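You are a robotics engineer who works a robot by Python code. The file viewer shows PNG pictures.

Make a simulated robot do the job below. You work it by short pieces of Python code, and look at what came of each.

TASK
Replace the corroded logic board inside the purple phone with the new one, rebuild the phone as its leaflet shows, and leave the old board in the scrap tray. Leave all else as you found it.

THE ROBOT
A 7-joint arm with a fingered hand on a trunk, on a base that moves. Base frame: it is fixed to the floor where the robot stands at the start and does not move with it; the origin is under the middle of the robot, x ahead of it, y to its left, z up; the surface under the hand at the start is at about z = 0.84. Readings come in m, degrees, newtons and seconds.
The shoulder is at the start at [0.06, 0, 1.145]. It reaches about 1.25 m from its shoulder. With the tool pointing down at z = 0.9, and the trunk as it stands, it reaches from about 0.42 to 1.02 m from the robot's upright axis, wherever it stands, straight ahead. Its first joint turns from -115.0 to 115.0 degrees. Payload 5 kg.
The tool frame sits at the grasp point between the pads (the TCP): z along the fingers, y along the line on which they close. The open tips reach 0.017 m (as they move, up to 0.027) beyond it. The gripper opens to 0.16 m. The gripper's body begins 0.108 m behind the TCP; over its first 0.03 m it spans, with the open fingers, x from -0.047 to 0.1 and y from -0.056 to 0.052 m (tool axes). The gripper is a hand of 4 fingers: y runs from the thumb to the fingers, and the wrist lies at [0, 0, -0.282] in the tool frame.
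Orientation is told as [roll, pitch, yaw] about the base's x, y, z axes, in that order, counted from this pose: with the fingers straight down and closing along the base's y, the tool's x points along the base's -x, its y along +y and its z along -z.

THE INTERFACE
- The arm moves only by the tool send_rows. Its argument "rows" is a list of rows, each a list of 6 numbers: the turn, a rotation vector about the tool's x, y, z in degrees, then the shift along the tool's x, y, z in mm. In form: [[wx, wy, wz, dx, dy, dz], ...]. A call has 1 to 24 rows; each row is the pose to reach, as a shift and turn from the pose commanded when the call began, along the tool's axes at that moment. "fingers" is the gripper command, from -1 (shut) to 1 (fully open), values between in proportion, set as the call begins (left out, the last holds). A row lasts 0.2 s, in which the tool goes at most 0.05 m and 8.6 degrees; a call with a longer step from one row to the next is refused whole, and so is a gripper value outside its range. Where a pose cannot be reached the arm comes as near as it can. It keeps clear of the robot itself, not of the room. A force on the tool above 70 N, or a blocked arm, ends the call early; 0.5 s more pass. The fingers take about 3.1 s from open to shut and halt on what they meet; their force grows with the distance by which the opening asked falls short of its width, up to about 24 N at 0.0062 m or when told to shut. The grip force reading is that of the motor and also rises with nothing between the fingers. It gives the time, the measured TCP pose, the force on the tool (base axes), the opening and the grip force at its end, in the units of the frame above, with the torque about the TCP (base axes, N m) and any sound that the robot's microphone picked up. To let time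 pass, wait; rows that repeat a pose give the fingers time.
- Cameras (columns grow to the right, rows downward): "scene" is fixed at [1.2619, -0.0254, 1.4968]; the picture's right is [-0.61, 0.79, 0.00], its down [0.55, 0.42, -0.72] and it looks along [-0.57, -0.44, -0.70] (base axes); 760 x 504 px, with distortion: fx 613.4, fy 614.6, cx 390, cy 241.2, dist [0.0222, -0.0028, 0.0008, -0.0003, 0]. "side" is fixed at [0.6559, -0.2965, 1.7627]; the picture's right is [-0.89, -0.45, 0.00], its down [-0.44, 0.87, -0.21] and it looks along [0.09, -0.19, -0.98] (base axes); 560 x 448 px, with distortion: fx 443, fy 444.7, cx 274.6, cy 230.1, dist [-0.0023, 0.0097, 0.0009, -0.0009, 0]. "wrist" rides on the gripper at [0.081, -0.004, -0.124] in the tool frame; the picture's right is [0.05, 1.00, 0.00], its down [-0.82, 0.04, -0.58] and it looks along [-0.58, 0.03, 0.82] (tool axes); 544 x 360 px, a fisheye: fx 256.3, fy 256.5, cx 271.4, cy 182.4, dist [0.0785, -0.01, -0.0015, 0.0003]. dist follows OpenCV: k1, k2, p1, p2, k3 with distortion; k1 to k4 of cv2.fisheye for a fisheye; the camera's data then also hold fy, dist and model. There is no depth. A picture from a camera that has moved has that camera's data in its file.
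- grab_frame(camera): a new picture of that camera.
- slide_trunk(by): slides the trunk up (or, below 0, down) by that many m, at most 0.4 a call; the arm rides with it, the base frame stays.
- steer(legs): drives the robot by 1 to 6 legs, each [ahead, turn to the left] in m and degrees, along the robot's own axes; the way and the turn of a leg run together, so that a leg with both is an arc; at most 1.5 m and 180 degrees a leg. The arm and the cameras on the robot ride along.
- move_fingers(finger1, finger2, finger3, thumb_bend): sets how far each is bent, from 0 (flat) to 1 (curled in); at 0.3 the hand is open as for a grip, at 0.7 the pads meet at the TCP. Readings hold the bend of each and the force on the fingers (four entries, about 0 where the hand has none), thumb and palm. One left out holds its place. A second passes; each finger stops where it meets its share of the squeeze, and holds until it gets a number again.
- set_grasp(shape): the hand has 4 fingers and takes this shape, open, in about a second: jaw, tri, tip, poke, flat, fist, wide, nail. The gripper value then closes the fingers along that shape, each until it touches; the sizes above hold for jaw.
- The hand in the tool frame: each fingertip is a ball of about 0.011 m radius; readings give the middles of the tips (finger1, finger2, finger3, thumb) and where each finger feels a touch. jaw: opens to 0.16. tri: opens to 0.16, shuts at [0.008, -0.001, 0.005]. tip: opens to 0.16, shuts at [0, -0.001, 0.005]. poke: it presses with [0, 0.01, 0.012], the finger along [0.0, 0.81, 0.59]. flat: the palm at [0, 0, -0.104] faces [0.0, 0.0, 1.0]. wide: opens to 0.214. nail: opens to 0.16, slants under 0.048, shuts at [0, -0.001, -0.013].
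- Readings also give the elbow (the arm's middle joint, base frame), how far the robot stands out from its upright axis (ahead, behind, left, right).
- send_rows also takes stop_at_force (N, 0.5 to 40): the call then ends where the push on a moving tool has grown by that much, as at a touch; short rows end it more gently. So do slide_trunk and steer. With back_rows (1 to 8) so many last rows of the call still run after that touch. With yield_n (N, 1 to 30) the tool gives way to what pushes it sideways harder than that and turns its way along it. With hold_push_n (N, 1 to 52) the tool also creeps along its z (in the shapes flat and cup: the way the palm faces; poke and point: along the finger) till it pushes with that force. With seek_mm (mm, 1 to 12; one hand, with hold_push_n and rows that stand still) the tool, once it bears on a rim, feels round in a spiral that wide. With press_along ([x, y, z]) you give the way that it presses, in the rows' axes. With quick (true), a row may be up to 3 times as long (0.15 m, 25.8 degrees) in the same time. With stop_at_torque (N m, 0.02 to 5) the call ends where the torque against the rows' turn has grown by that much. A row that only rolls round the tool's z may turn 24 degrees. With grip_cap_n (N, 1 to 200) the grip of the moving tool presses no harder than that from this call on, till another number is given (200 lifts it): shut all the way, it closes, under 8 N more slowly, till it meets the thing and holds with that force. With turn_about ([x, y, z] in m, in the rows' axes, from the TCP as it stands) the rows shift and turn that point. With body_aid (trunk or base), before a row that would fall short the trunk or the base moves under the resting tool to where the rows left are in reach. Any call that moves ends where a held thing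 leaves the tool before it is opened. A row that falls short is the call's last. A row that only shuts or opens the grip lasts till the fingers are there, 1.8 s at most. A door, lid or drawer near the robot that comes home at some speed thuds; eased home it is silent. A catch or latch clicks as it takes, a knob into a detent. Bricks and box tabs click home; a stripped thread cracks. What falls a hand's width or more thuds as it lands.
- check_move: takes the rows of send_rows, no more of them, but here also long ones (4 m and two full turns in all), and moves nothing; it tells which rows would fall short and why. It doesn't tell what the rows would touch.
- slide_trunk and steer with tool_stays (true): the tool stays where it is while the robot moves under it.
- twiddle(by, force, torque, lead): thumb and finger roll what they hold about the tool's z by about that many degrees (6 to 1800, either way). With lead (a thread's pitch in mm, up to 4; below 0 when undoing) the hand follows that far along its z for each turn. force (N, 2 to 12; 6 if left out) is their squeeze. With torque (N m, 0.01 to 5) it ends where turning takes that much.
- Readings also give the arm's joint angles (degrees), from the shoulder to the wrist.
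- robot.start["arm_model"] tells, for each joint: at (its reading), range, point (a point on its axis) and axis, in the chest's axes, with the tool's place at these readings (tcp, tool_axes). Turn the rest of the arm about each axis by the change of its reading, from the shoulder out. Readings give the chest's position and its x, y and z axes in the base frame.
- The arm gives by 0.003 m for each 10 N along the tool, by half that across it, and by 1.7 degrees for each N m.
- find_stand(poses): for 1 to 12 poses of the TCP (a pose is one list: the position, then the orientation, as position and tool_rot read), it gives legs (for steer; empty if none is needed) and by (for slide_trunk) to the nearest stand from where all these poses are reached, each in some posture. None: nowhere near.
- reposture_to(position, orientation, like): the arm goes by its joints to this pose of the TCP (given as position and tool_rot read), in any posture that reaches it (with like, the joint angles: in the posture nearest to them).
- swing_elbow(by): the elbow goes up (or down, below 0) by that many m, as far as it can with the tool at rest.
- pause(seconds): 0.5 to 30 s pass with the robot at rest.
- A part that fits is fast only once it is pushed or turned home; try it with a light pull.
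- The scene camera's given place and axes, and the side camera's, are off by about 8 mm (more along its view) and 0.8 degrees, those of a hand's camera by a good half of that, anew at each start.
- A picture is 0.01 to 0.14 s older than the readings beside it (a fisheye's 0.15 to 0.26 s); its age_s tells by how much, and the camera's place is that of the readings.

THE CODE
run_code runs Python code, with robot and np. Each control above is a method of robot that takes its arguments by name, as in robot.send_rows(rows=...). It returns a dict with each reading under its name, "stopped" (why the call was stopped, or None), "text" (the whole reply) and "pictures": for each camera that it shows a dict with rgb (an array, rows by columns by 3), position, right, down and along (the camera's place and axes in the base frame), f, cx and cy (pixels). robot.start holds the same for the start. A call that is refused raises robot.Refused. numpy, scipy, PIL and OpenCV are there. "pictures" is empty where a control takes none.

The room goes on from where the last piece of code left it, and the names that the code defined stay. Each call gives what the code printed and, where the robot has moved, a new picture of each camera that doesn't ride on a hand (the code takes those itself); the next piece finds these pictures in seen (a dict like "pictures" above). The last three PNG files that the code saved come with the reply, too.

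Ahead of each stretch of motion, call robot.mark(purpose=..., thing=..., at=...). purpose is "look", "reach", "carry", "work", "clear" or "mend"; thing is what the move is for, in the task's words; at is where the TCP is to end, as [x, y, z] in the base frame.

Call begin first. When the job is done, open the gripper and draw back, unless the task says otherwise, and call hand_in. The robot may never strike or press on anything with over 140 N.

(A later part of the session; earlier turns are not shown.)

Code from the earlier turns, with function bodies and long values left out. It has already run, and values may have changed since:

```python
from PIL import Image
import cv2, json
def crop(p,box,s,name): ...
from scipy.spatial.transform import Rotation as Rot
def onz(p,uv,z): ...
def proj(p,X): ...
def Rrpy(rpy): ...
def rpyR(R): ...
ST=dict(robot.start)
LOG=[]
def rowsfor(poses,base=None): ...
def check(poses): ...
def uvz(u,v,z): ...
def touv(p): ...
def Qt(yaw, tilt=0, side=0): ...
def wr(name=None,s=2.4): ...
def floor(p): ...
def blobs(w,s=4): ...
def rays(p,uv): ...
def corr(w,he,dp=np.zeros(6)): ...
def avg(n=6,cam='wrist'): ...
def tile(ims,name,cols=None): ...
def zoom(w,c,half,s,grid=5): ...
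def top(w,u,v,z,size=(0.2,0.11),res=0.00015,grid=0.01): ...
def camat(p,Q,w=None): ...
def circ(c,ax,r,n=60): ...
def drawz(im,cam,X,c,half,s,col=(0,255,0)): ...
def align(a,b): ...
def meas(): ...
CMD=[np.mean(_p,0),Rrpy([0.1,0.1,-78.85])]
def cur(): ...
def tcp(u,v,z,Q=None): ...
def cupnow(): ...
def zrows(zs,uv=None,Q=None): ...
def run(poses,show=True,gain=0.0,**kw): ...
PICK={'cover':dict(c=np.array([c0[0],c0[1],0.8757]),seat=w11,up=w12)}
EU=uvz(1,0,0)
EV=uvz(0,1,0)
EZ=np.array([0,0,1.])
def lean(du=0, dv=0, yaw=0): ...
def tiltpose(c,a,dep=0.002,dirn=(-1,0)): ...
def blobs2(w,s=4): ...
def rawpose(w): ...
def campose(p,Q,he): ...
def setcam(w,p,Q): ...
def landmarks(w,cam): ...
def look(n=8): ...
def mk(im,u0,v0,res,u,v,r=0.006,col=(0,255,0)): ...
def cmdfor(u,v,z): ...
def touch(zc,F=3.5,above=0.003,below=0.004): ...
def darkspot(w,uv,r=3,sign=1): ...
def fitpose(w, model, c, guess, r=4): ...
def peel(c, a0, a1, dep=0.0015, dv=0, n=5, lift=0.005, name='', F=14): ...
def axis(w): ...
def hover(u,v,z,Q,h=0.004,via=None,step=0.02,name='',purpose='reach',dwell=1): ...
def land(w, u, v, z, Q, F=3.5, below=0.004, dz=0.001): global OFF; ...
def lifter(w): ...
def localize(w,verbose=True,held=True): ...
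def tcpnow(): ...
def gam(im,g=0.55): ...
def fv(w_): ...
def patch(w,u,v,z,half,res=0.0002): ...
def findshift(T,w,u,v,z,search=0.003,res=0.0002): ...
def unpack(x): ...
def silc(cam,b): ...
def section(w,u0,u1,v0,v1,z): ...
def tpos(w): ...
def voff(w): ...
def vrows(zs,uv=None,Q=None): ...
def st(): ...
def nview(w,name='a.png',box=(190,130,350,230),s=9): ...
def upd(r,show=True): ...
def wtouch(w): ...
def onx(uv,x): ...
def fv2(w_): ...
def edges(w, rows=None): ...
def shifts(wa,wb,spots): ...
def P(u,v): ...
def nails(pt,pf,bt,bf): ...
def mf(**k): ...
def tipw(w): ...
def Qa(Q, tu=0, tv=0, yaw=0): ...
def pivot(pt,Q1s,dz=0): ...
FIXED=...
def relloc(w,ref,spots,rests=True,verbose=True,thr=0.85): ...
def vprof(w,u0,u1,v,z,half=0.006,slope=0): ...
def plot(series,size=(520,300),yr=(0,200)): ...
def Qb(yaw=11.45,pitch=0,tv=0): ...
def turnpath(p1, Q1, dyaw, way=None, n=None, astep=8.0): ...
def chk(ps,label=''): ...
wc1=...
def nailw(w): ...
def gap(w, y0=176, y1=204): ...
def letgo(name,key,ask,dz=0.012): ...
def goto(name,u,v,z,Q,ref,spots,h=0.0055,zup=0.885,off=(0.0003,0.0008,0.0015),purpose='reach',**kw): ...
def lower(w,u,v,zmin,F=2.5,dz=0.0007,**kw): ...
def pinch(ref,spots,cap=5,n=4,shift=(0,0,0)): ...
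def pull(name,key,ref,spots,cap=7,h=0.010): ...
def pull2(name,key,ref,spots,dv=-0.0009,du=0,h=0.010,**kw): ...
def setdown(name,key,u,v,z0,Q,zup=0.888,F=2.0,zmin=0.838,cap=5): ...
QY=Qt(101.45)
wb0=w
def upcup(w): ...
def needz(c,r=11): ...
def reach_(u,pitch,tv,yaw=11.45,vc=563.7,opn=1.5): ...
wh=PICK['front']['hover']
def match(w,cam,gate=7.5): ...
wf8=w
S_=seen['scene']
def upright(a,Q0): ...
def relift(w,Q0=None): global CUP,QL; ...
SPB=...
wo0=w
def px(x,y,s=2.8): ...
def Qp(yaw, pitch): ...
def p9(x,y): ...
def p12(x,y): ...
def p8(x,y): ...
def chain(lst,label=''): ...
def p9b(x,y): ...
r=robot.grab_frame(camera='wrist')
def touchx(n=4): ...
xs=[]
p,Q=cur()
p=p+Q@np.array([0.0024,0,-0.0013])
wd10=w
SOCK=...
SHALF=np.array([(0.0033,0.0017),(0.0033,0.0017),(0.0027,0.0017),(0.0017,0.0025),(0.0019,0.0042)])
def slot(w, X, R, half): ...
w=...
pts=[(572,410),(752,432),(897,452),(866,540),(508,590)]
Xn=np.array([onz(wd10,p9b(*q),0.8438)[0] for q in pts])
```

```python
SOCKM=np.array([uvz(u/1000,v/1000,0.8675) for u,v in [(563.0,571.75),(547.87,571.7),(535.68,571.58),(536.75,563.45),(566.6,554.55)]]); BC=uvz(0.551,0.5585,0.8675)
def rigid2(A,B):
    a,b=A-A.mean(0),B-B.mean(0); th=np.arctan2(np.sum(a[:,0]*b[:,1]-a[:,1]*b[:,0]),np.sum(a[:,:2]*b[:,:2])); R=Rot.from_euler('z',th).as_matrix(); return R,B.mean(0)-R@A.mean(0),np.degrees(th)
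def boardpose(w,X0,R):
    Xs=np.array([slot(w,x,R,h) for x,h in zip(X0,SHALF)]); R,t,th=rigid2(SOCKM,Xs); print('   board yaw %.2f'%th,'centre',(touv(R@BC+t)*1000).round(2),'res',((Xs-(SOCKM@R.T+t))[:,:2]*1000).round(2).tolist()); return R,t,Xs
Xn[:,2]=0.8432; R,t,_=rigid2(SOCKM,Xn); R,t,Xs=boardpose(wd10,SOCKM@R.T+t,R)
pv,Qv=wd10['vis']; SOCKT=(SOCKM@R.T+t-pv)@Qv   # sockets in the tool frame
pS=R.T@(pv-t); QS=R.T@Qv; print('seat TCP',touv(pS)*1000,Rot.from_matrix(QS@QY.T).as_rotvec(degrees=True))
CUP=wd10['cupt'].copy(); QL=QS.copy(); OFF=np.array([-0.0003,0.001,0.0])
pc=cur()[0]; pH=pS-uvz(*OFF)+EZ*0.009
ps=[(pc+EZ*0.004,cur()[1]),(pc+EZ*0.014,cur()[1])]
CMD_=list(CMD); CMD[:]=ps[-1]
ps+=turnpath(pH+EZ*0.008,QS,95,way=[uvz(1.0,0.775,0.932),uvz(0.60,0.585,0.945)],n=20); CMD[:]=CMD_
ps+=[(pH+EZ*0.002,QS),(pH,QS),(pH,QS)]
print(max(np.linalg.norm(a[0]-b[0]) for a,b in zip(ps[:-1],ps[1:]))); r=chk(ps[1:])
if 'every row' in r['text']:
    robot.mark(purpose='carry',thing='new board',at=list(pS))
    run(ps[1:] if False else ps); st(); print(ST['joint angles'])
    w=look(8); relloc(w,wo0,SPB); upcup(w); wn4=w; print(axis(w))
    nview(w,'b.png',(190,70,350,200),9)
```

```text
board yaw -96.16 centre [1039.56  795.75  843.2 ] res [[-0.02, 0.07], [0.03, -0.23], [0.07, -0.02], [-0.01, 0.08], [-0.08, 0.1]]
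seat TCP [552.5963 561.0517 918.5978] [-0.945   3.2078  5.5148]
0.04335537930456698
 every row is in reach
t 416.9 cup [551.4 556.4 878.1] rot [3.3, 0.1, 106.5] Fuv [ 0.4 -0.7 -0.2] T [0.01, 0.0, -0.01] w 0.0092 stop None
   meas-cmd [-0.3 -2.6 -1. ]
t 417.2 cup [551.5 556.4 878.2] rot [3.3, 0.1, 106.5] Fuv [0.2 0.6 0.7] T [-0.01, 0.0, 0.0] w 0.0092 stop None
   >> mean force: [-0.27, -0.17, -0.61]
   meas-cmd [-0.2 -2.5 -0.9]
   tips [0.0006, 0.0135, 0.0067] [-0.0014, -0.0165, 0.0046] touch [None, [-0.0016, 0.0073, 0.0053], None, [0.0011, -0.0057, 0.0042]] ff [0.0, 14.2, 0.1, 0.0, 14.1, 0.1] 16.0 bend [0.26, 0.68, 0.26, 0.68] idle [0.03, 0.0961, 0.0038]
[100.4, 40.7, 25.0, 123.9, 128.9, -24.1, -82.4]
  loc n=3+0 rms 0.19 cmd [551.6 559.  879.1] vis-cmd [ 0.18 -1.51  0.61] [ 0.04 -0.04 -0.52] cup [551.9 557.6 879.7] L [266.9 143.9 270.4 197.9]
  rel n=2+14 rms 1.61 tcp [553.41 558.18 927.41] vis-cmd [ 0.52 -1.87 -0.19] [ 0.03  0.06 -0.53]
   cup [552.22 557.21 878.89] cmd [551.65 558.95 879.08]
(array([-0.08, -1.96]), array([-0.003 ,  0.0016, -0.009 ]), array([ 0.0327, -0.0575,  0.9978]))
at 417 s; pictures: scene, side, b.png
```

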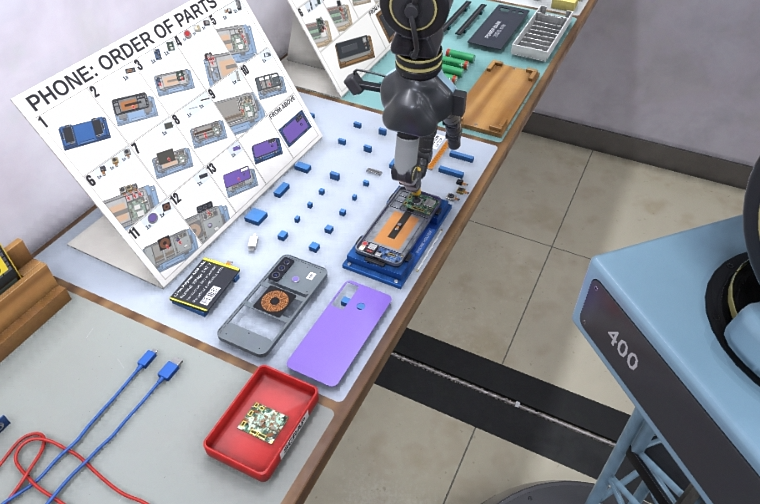

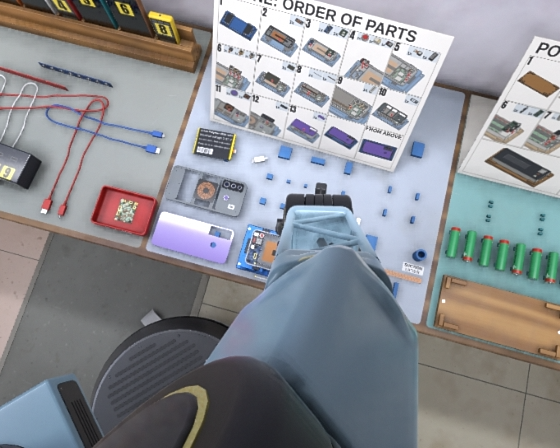

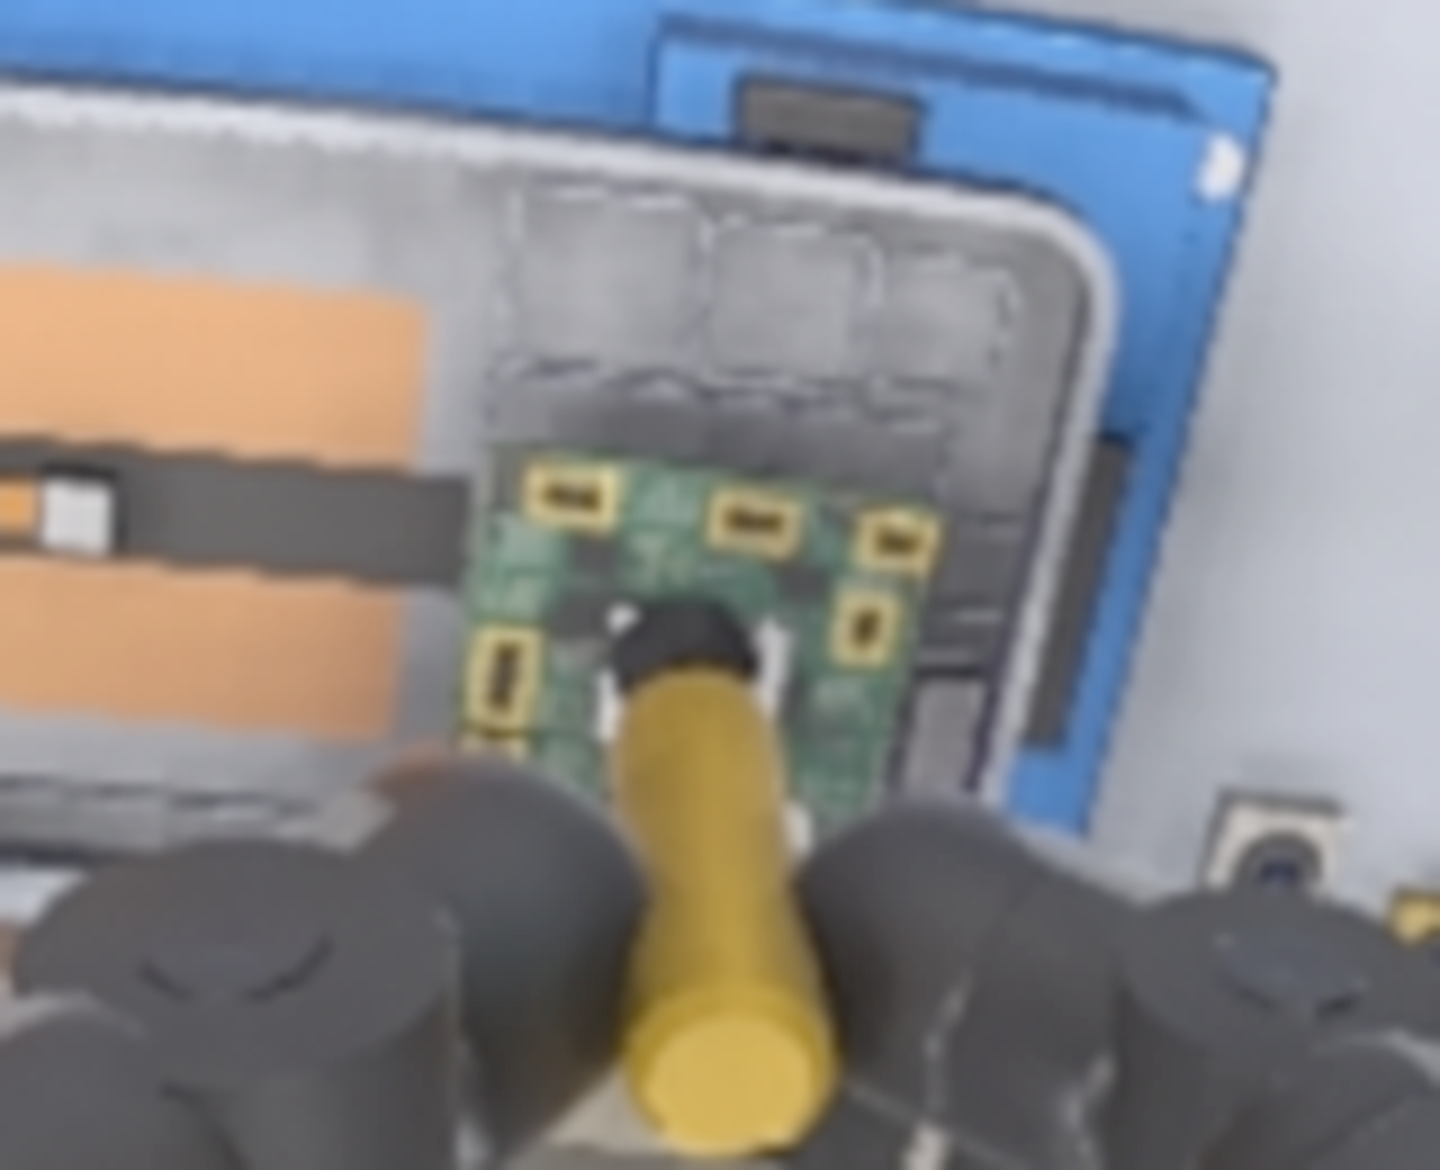

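```python
def boardnow(w):
    pv,Qv=w['vis']; X0=SOCKT@Qv.T+pv; R,t,_=rigid2(SOCKM,X0); R,t,Xs=boardpose(w,X0,R); return R,t
def correct(R,t,C,dz):
    # commanded pose that undoes the part's measured offset (R,t) and leaves it dz above its seat
    p,Q=cur(); return R.T@(p-t)+EZ*dz,R.T@Q
R,t=boardnow(wn4); p,Q=correct(R,t,BC,0.003); print(touv(p),touv(cur()[0]))
run([(p+EZ*0.004,Q),(p+EZ*0.0012,Q),(p,Q),(p,Q)],stop_at_force=4)
w=look(8); relloc(w,wo0,SPB); wn5=w; R,t=boardnow(w)
nview(w,'b.png',(190,70,350,200),9)
```

```text
board yaw -1.37 centre [551.88 555.83 876.31] res [[-0.07, -0.01], [0.01, 0.05], [0.06, 0.04], [0.02, -0.05], [-0.02, -0.04]]
[0.5521 0.5627 0.9218] [0.5529 0.5601 0.9276]
t 418.5 cup [552.6 560.1 873.6] rot [3.2, -0.1, 108.2] Fuv [ 0.2  0.1 -0.8] T [0.0, -0.03, 0.0] w 0.0092 stop None
   meas-cmd [ 1.7 -1.3  0.3]
  loc n=3+0 rms 0.32 cmd [550.8 561.6 873.3] vis-cmd [ 0.94 -1.79  1.  ] [ 0.15 -0.1  -0.12] cup [551.9 560.  874.3] L [266.9 143.9 270.5 197.9]
  rel n=2+12 rms 1.42 tcp [553.15 560.5  921.67] vis-cmd [ 1.03 -2.2  -0.12] [ 0.1   0.01 -0.15]
   board yaw 0.36 centre [551.61 558.13 870.56] res [[-0.08, -0.0], [0.05, 0.05], [0.06, 0.01], [-0.01, -0.0], [-0.02, -0.05]]
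at 418 s; pictures: scene, side, b.png
```

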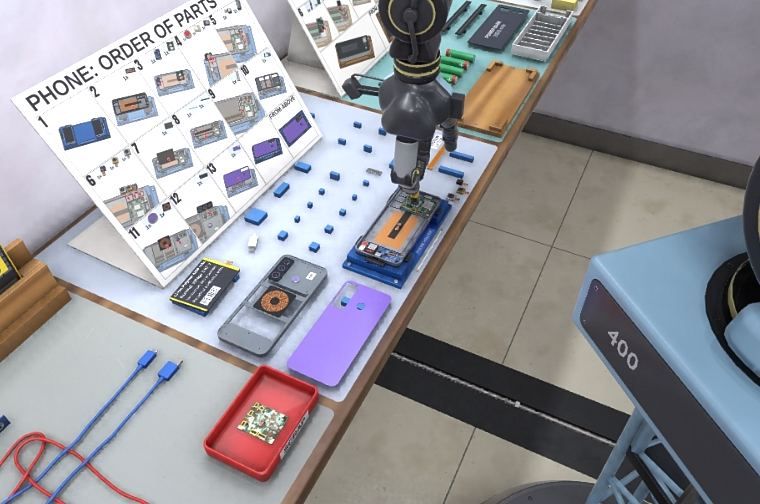

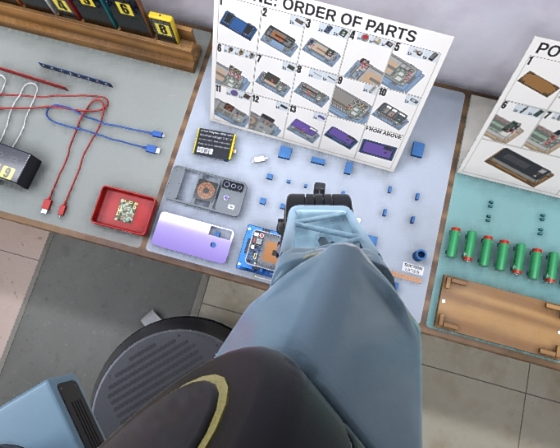

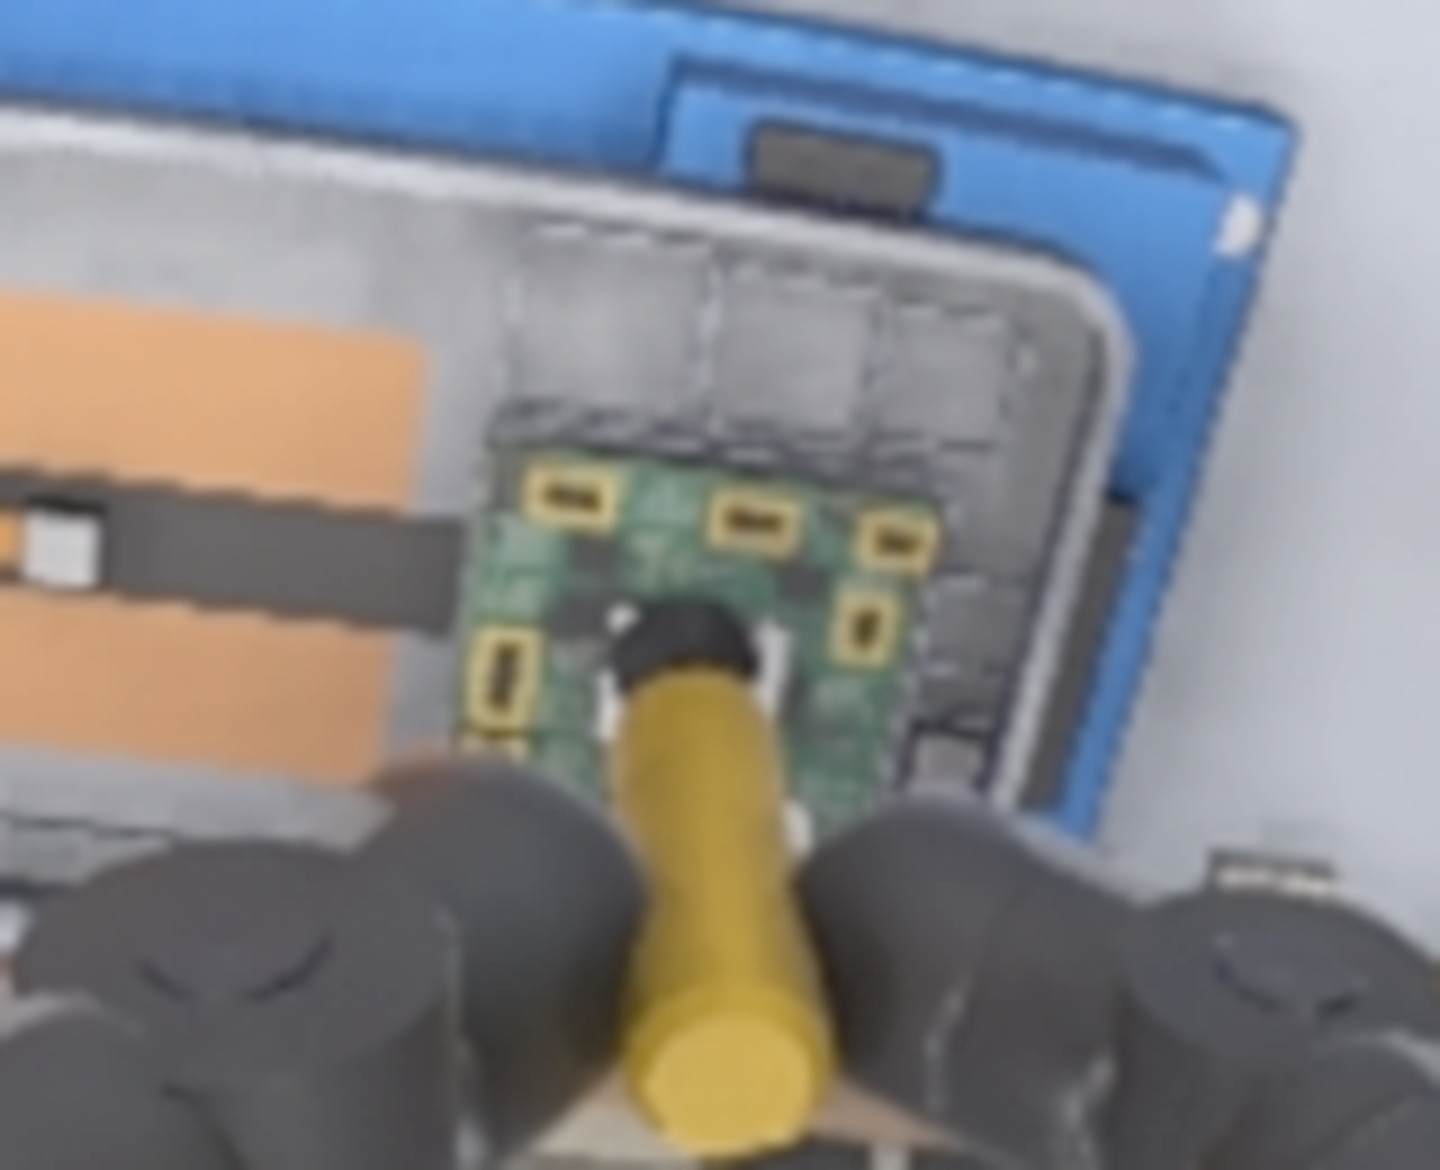

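```python
p,Q=correct(R,t,BC,0.0); p=p-EV*0.0002
robot.mark(purpose='work',thing='new board',at=list(p))
r=run([(p+EZ*z,Q) for z in np.arange(0.0024,-0.004,-0.0006)],stop_at_force=4.0); st()
w=look(8); relloc(w,wo0,SPB); wn6=w; R,t=boardnow(w)
nview(w,'b.png',(190,70,350,200),9)
```

```text
t 420.6 cup [551.1 557.8 869.4] rot [3.1, 0.0, 107.7] Fuv [ 0.2 -0.7  1.2] T [0.04, -0.02, -0.01] w 0.0093 stop stopped in row 8: the force on the tool changed by as much as was asked; the commanded pose now lies on the row's line, as far along as the tool got
   >> stopped in row 8: the force on the tool changed by as much as was asked; the commanded pose now lies on the row's line, as far along as the tool got
   tips [0.0006, 0.0135, 0.0067] [0.0, -0.0158, 0.0036] touch [None, [-0.001, 0.0064, 0.0047], None, [0.001, -0.0056, 0.0038]] ff [0.0, 15.3, 0.0, 0.1, 15.3, 0.1] 15.9 bend [0.26, 0.68, 0.26, 0.68] idle [0.03, 0.0961, 0.0038]
  loc n=3+0 rms 0.22 cmd [550.2 561.8 869.4] vis-cmd [ 0.65 -1.67  0.71] [ 0.17 -0.08 -0.25] cup [551.1 559.9 870.1] L [266.7 144.3 270.9 198.3]
  rel n=2+10 rms 1.57 tcp [552.15 560.99 917.98] vis-cmd [ 0.67 -1.88  0.08] [ 0.22 -0.11 -0.33]
   board yaw 0.17 centre [550.83 558.09 866.86] res [[0.08, -0.05], [-0.05, 0.0], [-0.1, -0.02], [-0.03, -0.06], [0.09, 0.13]]
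at 421 s; pictures: scene, side, b.png
```

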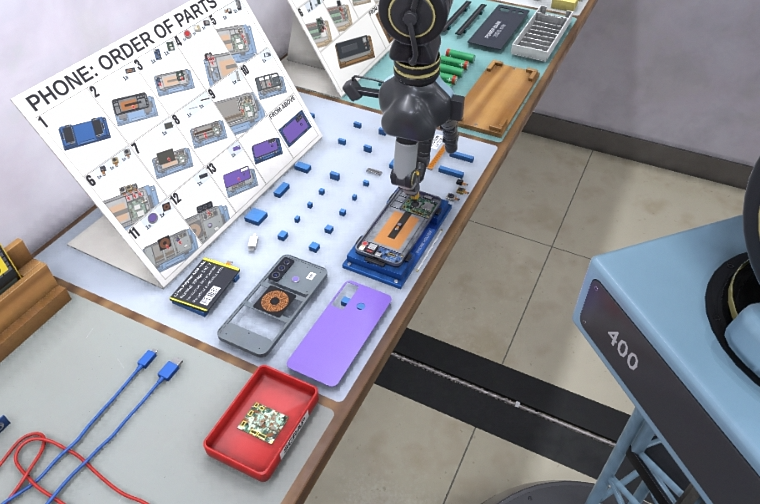

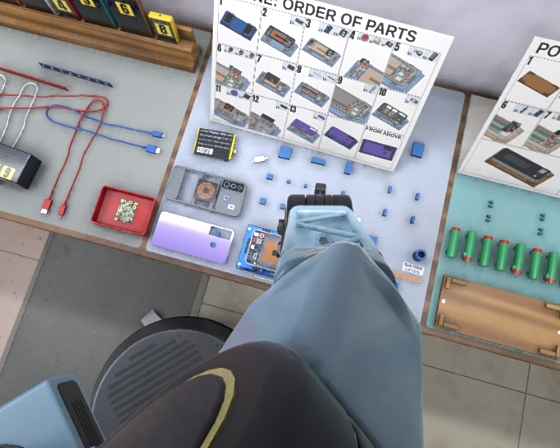

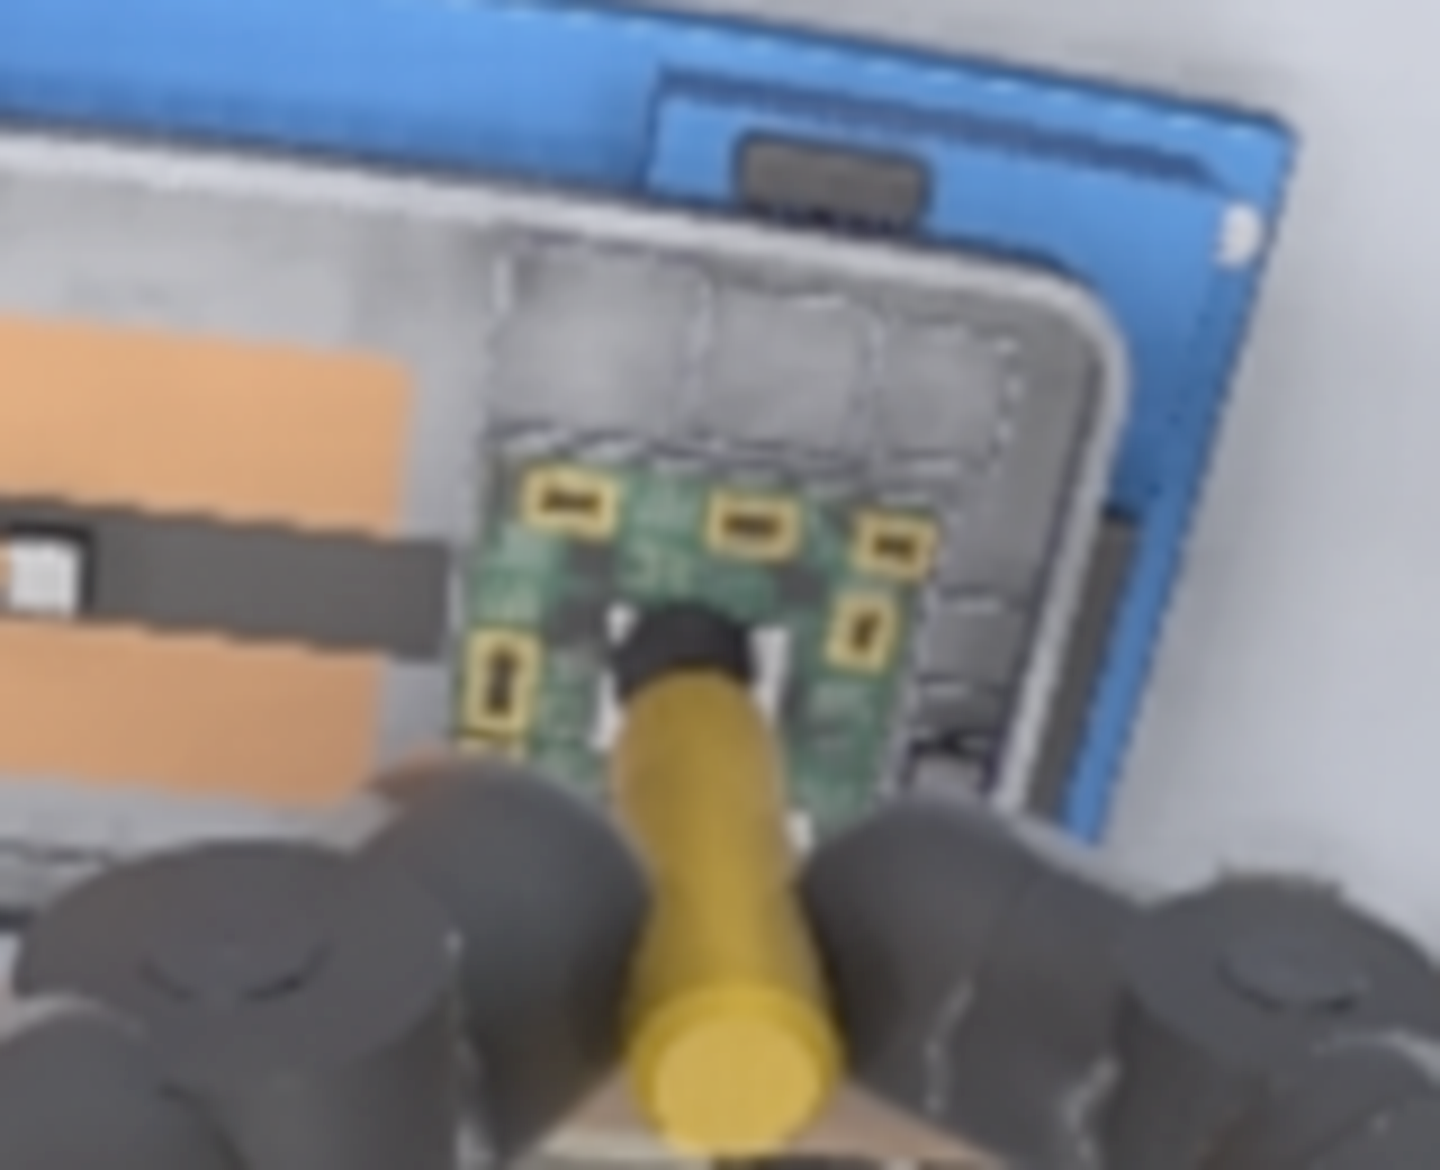

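```python
p,Q=cur()
r=run([(p-EZ*z,Q) for z in (0.0007,0.0014,0.0021,0.0025,0.0025)]); st()
w=look(8); relloc(w,wo0,SPB); wn7=w; R,t=boardnow(w)
nview(w,'b.png',(190,70,350,200),9)
```

```text
t 421.6 cup [551.2 558.2 869.1] rot [3.1, 0.0, 107.7] Fuv [-0.2 -0.9  5.6] T [0.06, -0.01, 0.02] w 0.0093 stop None
   meas-cmd [ 0.7 -3.3  0.5]
   tips [0.0006, 0.0135, 0.0067] [0.0, -0.0158, 0.0036] touch [None, [-0.0004, 0.0073, 0.0051], None, [0.0015, -0.0063, 0.0037]] ff [0.1, 15.7, 0.1, 0.1, 15.8, 0.0] 15.9 bend [0.26, 0.68, 0.26, 0.68] idle [0.03, 0.0961, 0.0038]
  loc n=3+0 rms 0.27 cmd [550.2 561.8 866.9] vis-cmd [ 0.71 -1.4   2.93] [ 0.13 -0.06 -0.24] cup [551.1 559.9 869.8] L [266.6 144.7 270.7 198.8]
  rel n=2+11 rms 1.65 tcp [552.26 561.2  917.64] vis-cmd [ 0.78 -1.67  2.24] [ 0.18 -0.06 -0.31]
   board yaw -0.08 centre [550.8  557.89 866.52] res [[0.01, -0.09], [0.02, -0.03], [-0.05, -0.02], [-0.05, -0.01], [0.06, 0.14]]
at 422 s; pictures: scene, side, b.png
```

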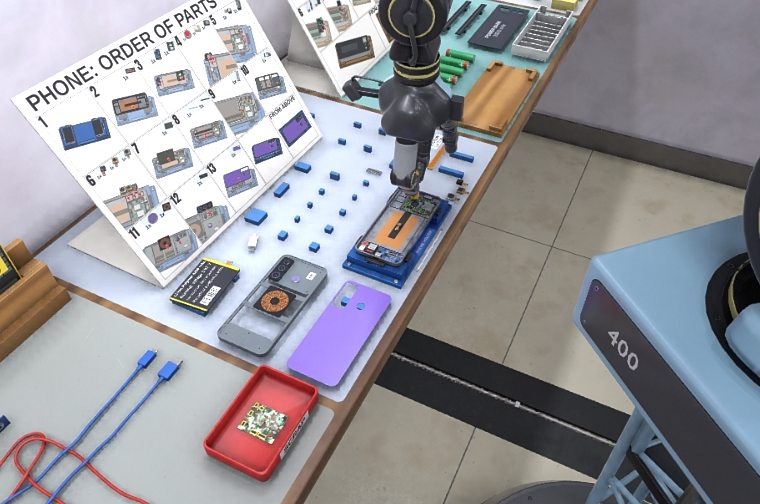

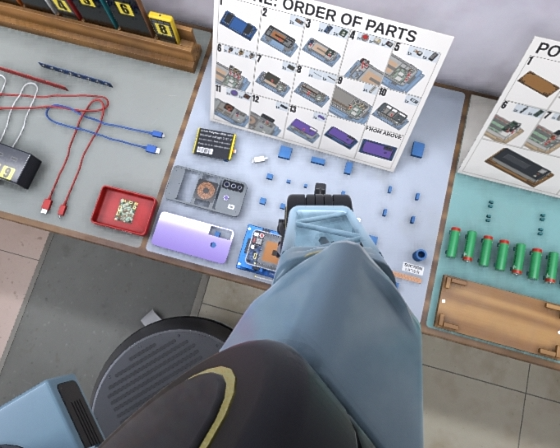

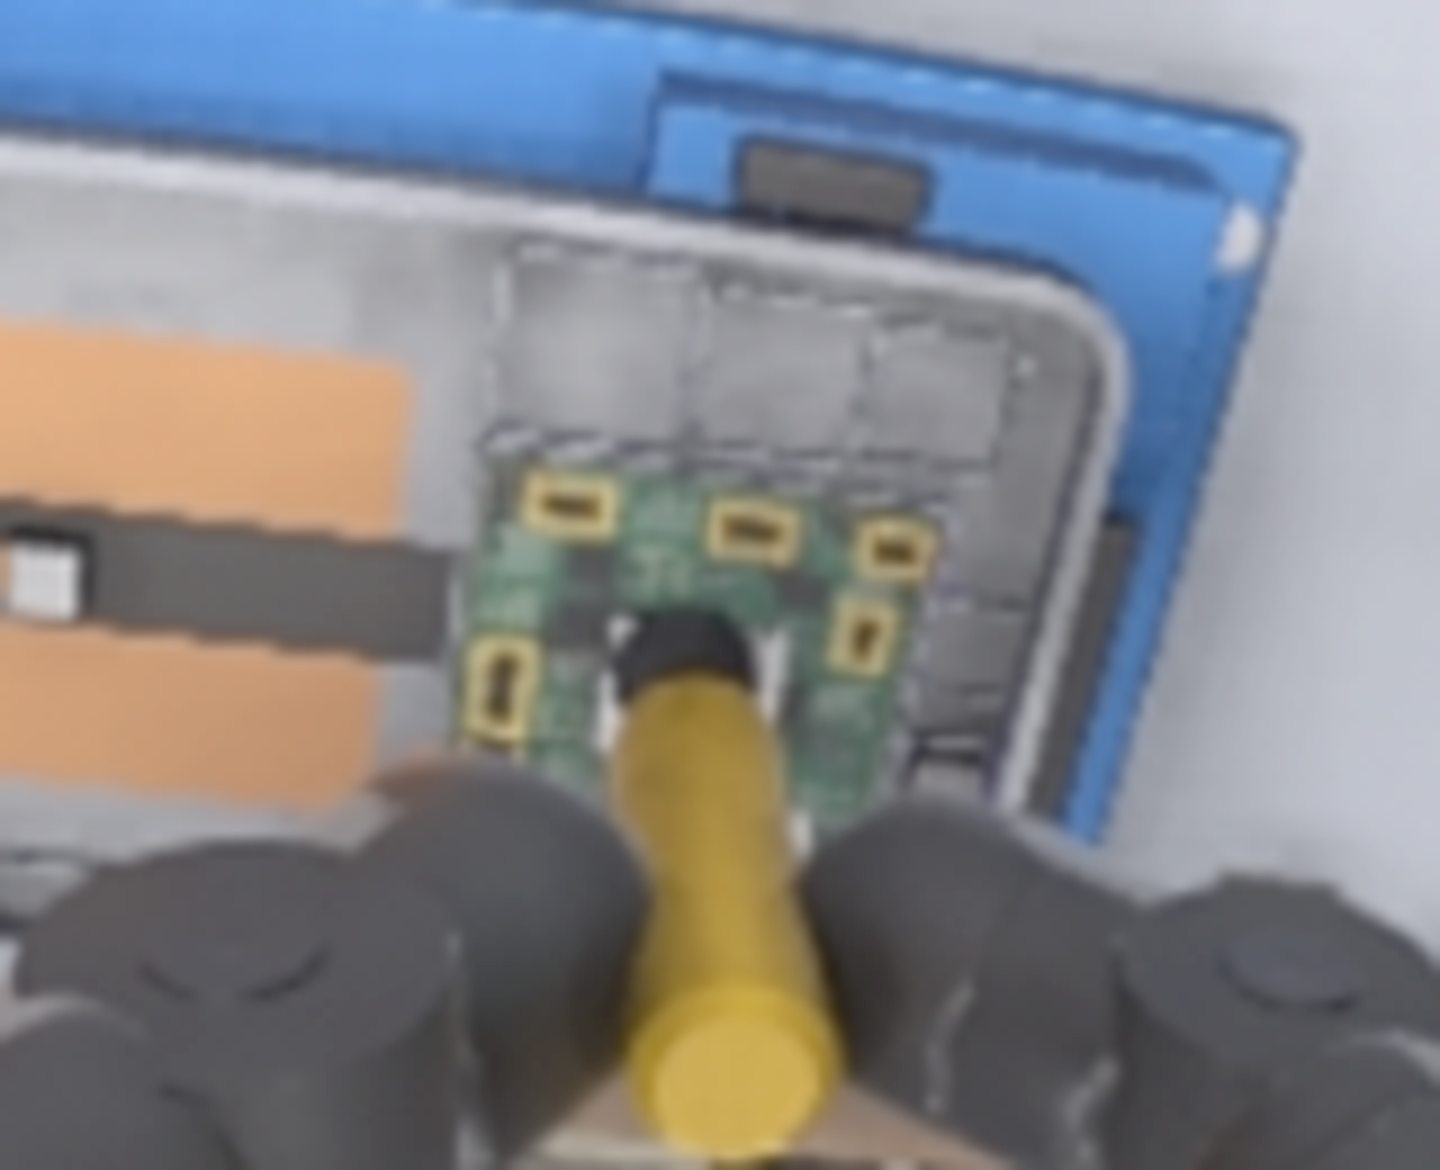

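```python
ims=[gam(top(x,0.551,0.560,0.8667,size=(0.064,0.056),res=0.00008,grid=0.005),0.8) for x in (PICK['board']['pressed'],wn7,PICK['board']['up'],wn4)]
Image.fromarray(np.vstack([np.hstack(ims[:2]),np.hstack(ims[2:])])).save('a.png')
crop(avg(8,'scene'),(385,175,455,235),20,'b.png')
Image.fromarray(gam(top(wf8,0.551,0.552,0.8667,size=(0.064,0.064),res=0.00008,grid=0.005),0.8)).save('c.png')
print([ (e['clock'],e.get('heard')) for e in LOG if e.get('heard')][-12:])
```

```text
[(182.7, 'snap'), (189.1, 'pop'), (203.7, 'pop'), (205.5, 'snap'), (221.8, 'pop'), (222.7, 'snap'), (226.2, 'pop'), (246.7, 'pop'), (262.4, 'pop'), (287.5, 'pop'), (319.2, 'pop'), (353.7, 'pop')]
at 422 s; pictures: a.png, b.png, c.png
```

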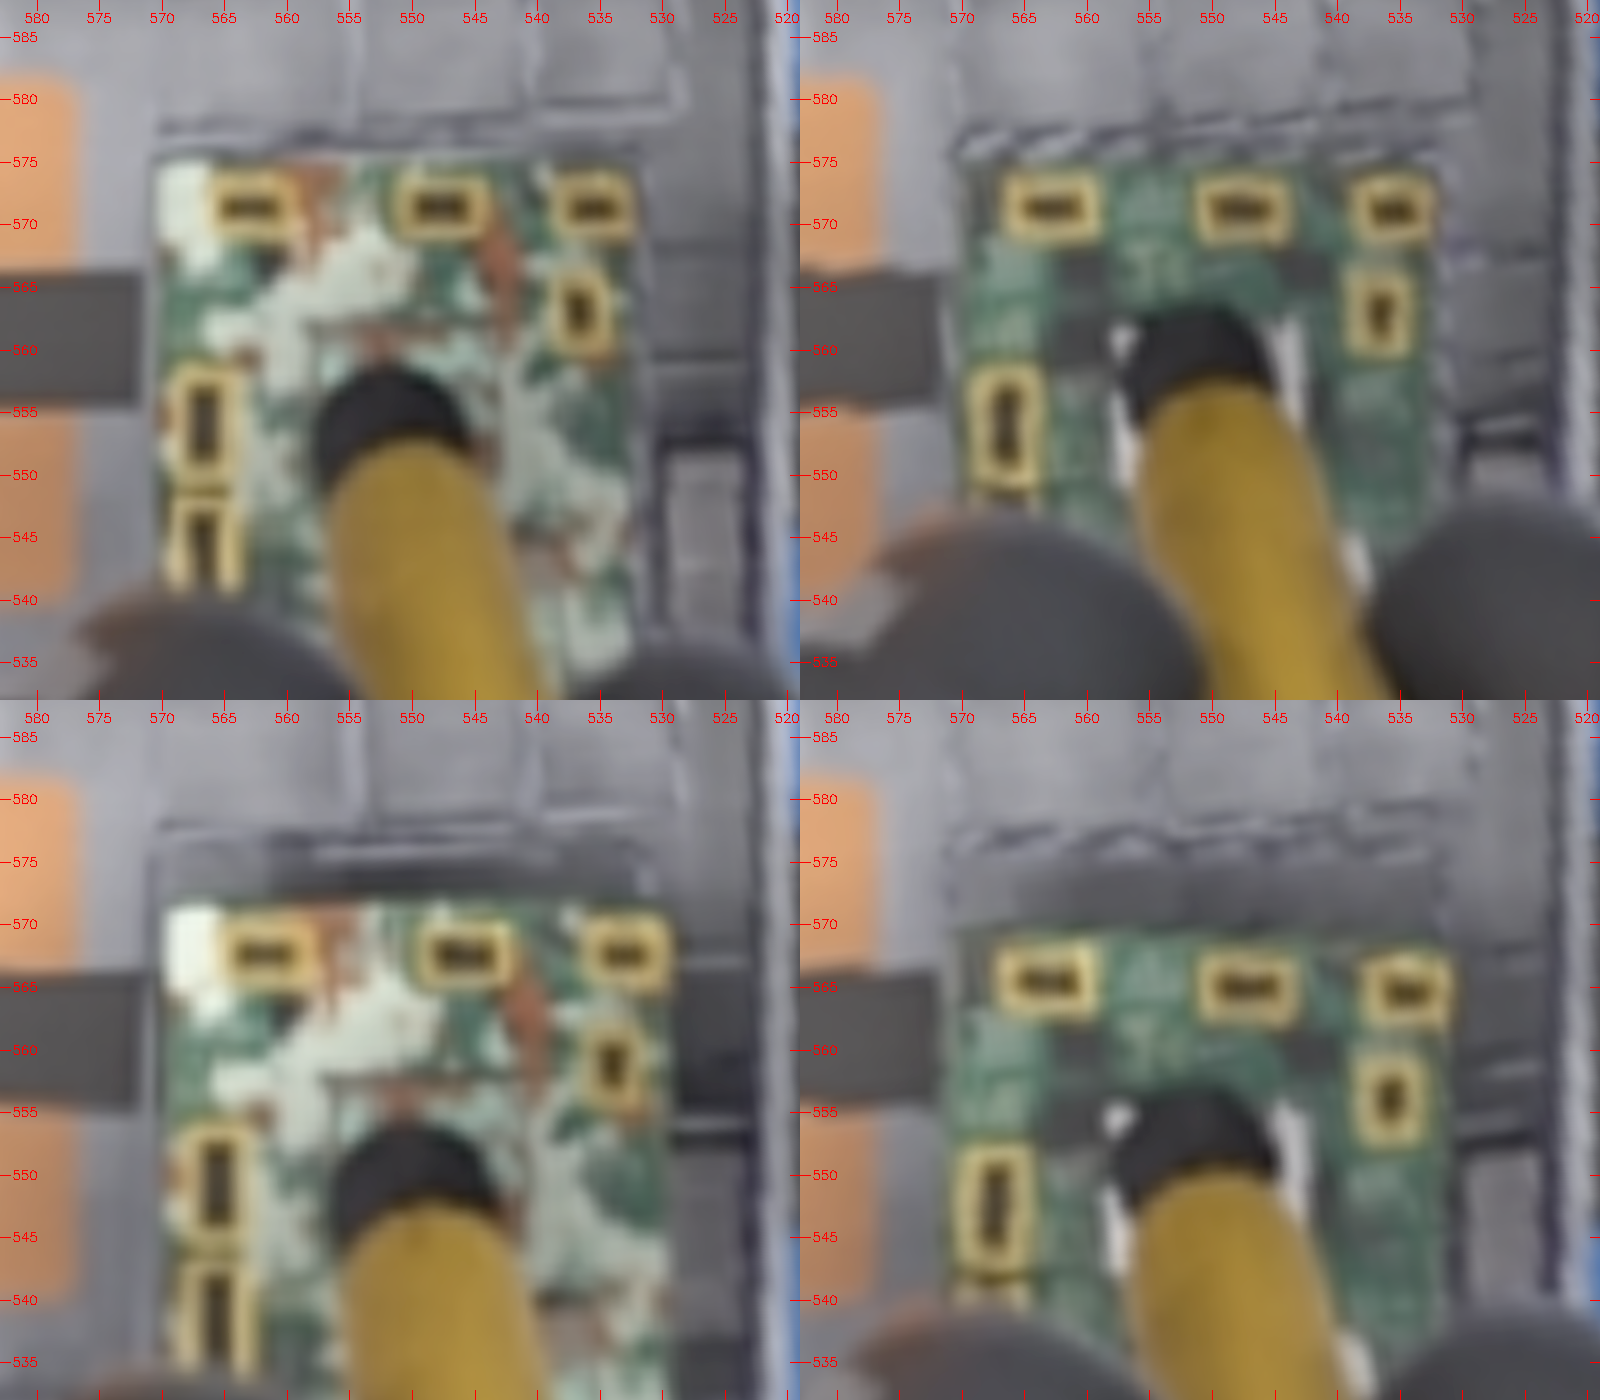

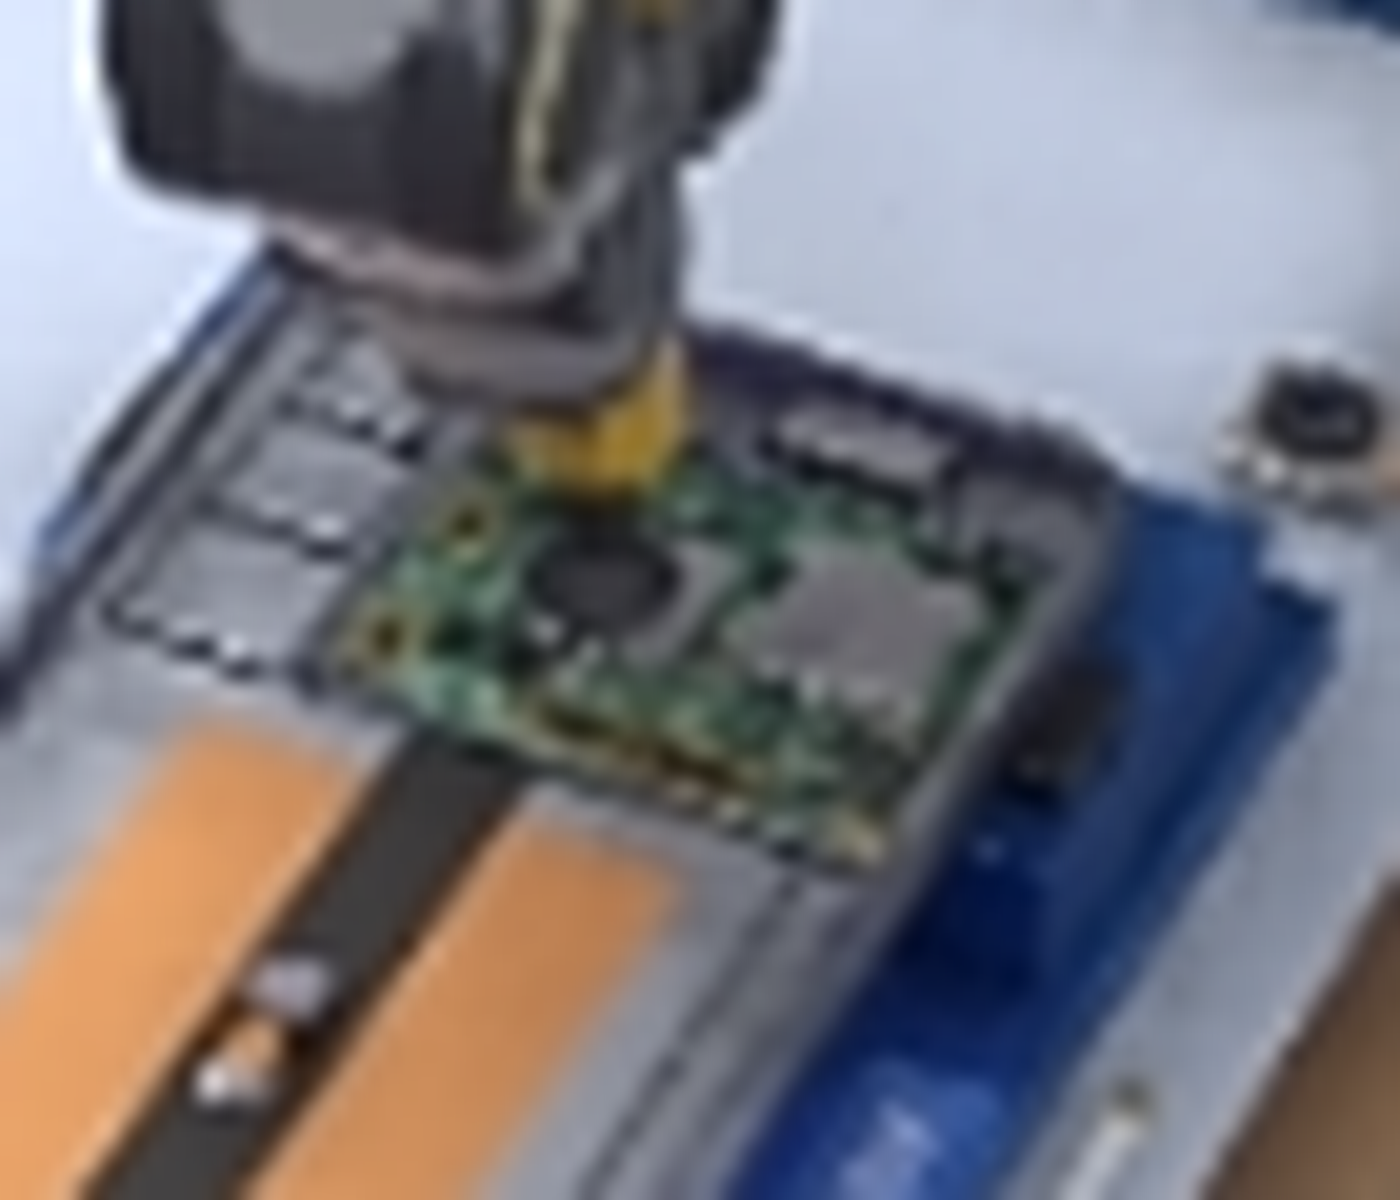

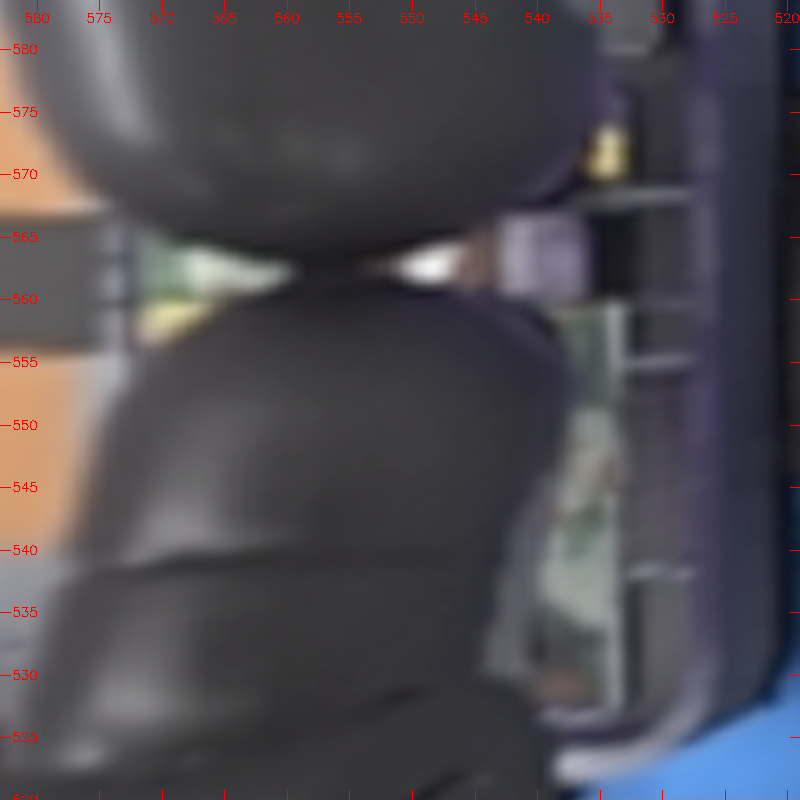

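```python
p,Q=cur()
r=run([(p-EZ*z,Q) for z in (0.0008,0.0016,0.0024,0.0028,0.0028)]); st()
w=look(8); relloc(w,wo0,SPB); wn8=w; R,t=boardnow(w)
```

```text
t 422.7 cup [549.3 559.6 868.9] rot [3.2, 0.1, 107.7] Fuv [ 0.2  0.7 11.4] T [-0.03, 0.08, -0.01] w 0.0103 stop None
   meas-cmd [-1.2 -2.2  1.4]
   tips [-0.0001, 0.0152, 0.0056] [0.0001, -0.0149, 0.0039] touch [None, [0.0003, 0.0076, 0.0045], None, [0.0018, -0.0055, 0.0046]] ff [0.0, 17.7, 0.0, 0.1, 17.5, 0.0] 16.2 bend [0.27, 0.68, 0.27, 0.68] idle [0.0303, 0.0954, 0.0039]
  loc n=3+0 rms 0.39 cmd [550.2 561.8 864.1] vis-cmd [ 0.52 -1.71  5.12] [ 0.08 -0.03 -0.29] cup [550.5 559.5 869.2] L [267.2 144.8 272.2 199.4]
  rel n=2+10 rms 1.59 tcp [552.27 560.69 916.91] vis-cmd [ 0.79 -2.18  4.31] [ 0.06  0.06 -0.3 ]
   board yaw 0.10 centre [550.81 557.58 865.81] res [[0.01, -0.1], [0.04, -0.05], [-0.11, -0.08], [-0.06, 0.02], [0.12, 0.21]]
at 423 s; pictures: scene, side
```

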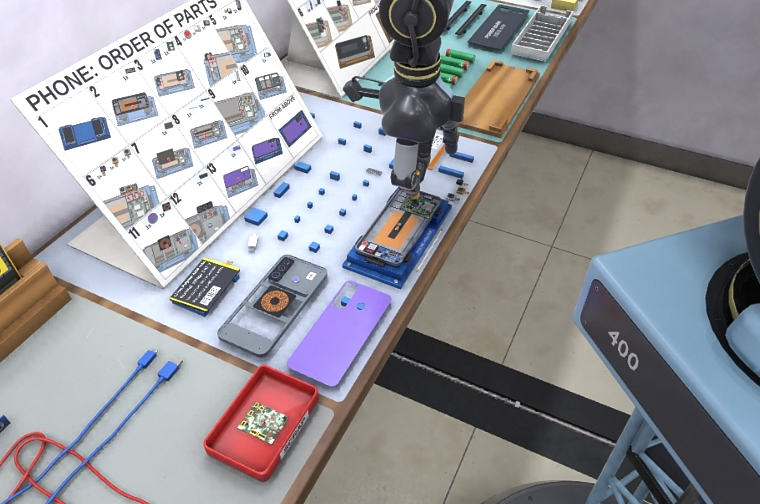

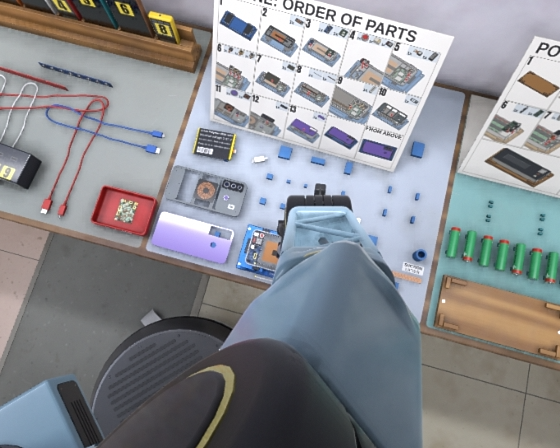

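```python
scn=avg(12,'scene')
def yel(p):
    g=p['rgb'].astype(float); return np.clip(np.minimum(g[...,0],g[...,1]*1.15)-g[...,2]-15,0,None)
a=np.array(crop(S_,(395,188,445,224),16,'a.png')); b=np.array(crop(scn,(395,188,445,224),16,'a.png'))
ya=np.array(Image.fromarray(np.clip(yel(S_)*2.5,0,255).astype(np.uint8)).convert('RGB').crop((395,188,445,224)).resize((800,576),Image.LANCZOS)); yb=np.array(Image.fromarray(np.clip(yel(scn)*2.5,0,255).astype(np.uint8)).convert('RGB').crop((395,188,445,224)).resize((800,576),Image.LANCZOS))
im=np.vstack([np.hstack([a,b]),np.hstack([ya,yb])])
for x in range(0,1600,80): im[::4,x]=(255,0,0)
for y in list(range(0,576,80))+list(range(576,1152,80)): im[y,::4]=(255,0,0)
Image.fromarray(im).save('a.png')
print(proj(scn,uvz(0.566,0.53,0.8675)),proj(scn,uvz(0.566,0.53,0.8685)))
```

```text
[[431.8336 213.6957]] [[431.8643 213.2096]]
at 423 s; pictures: a.png
```

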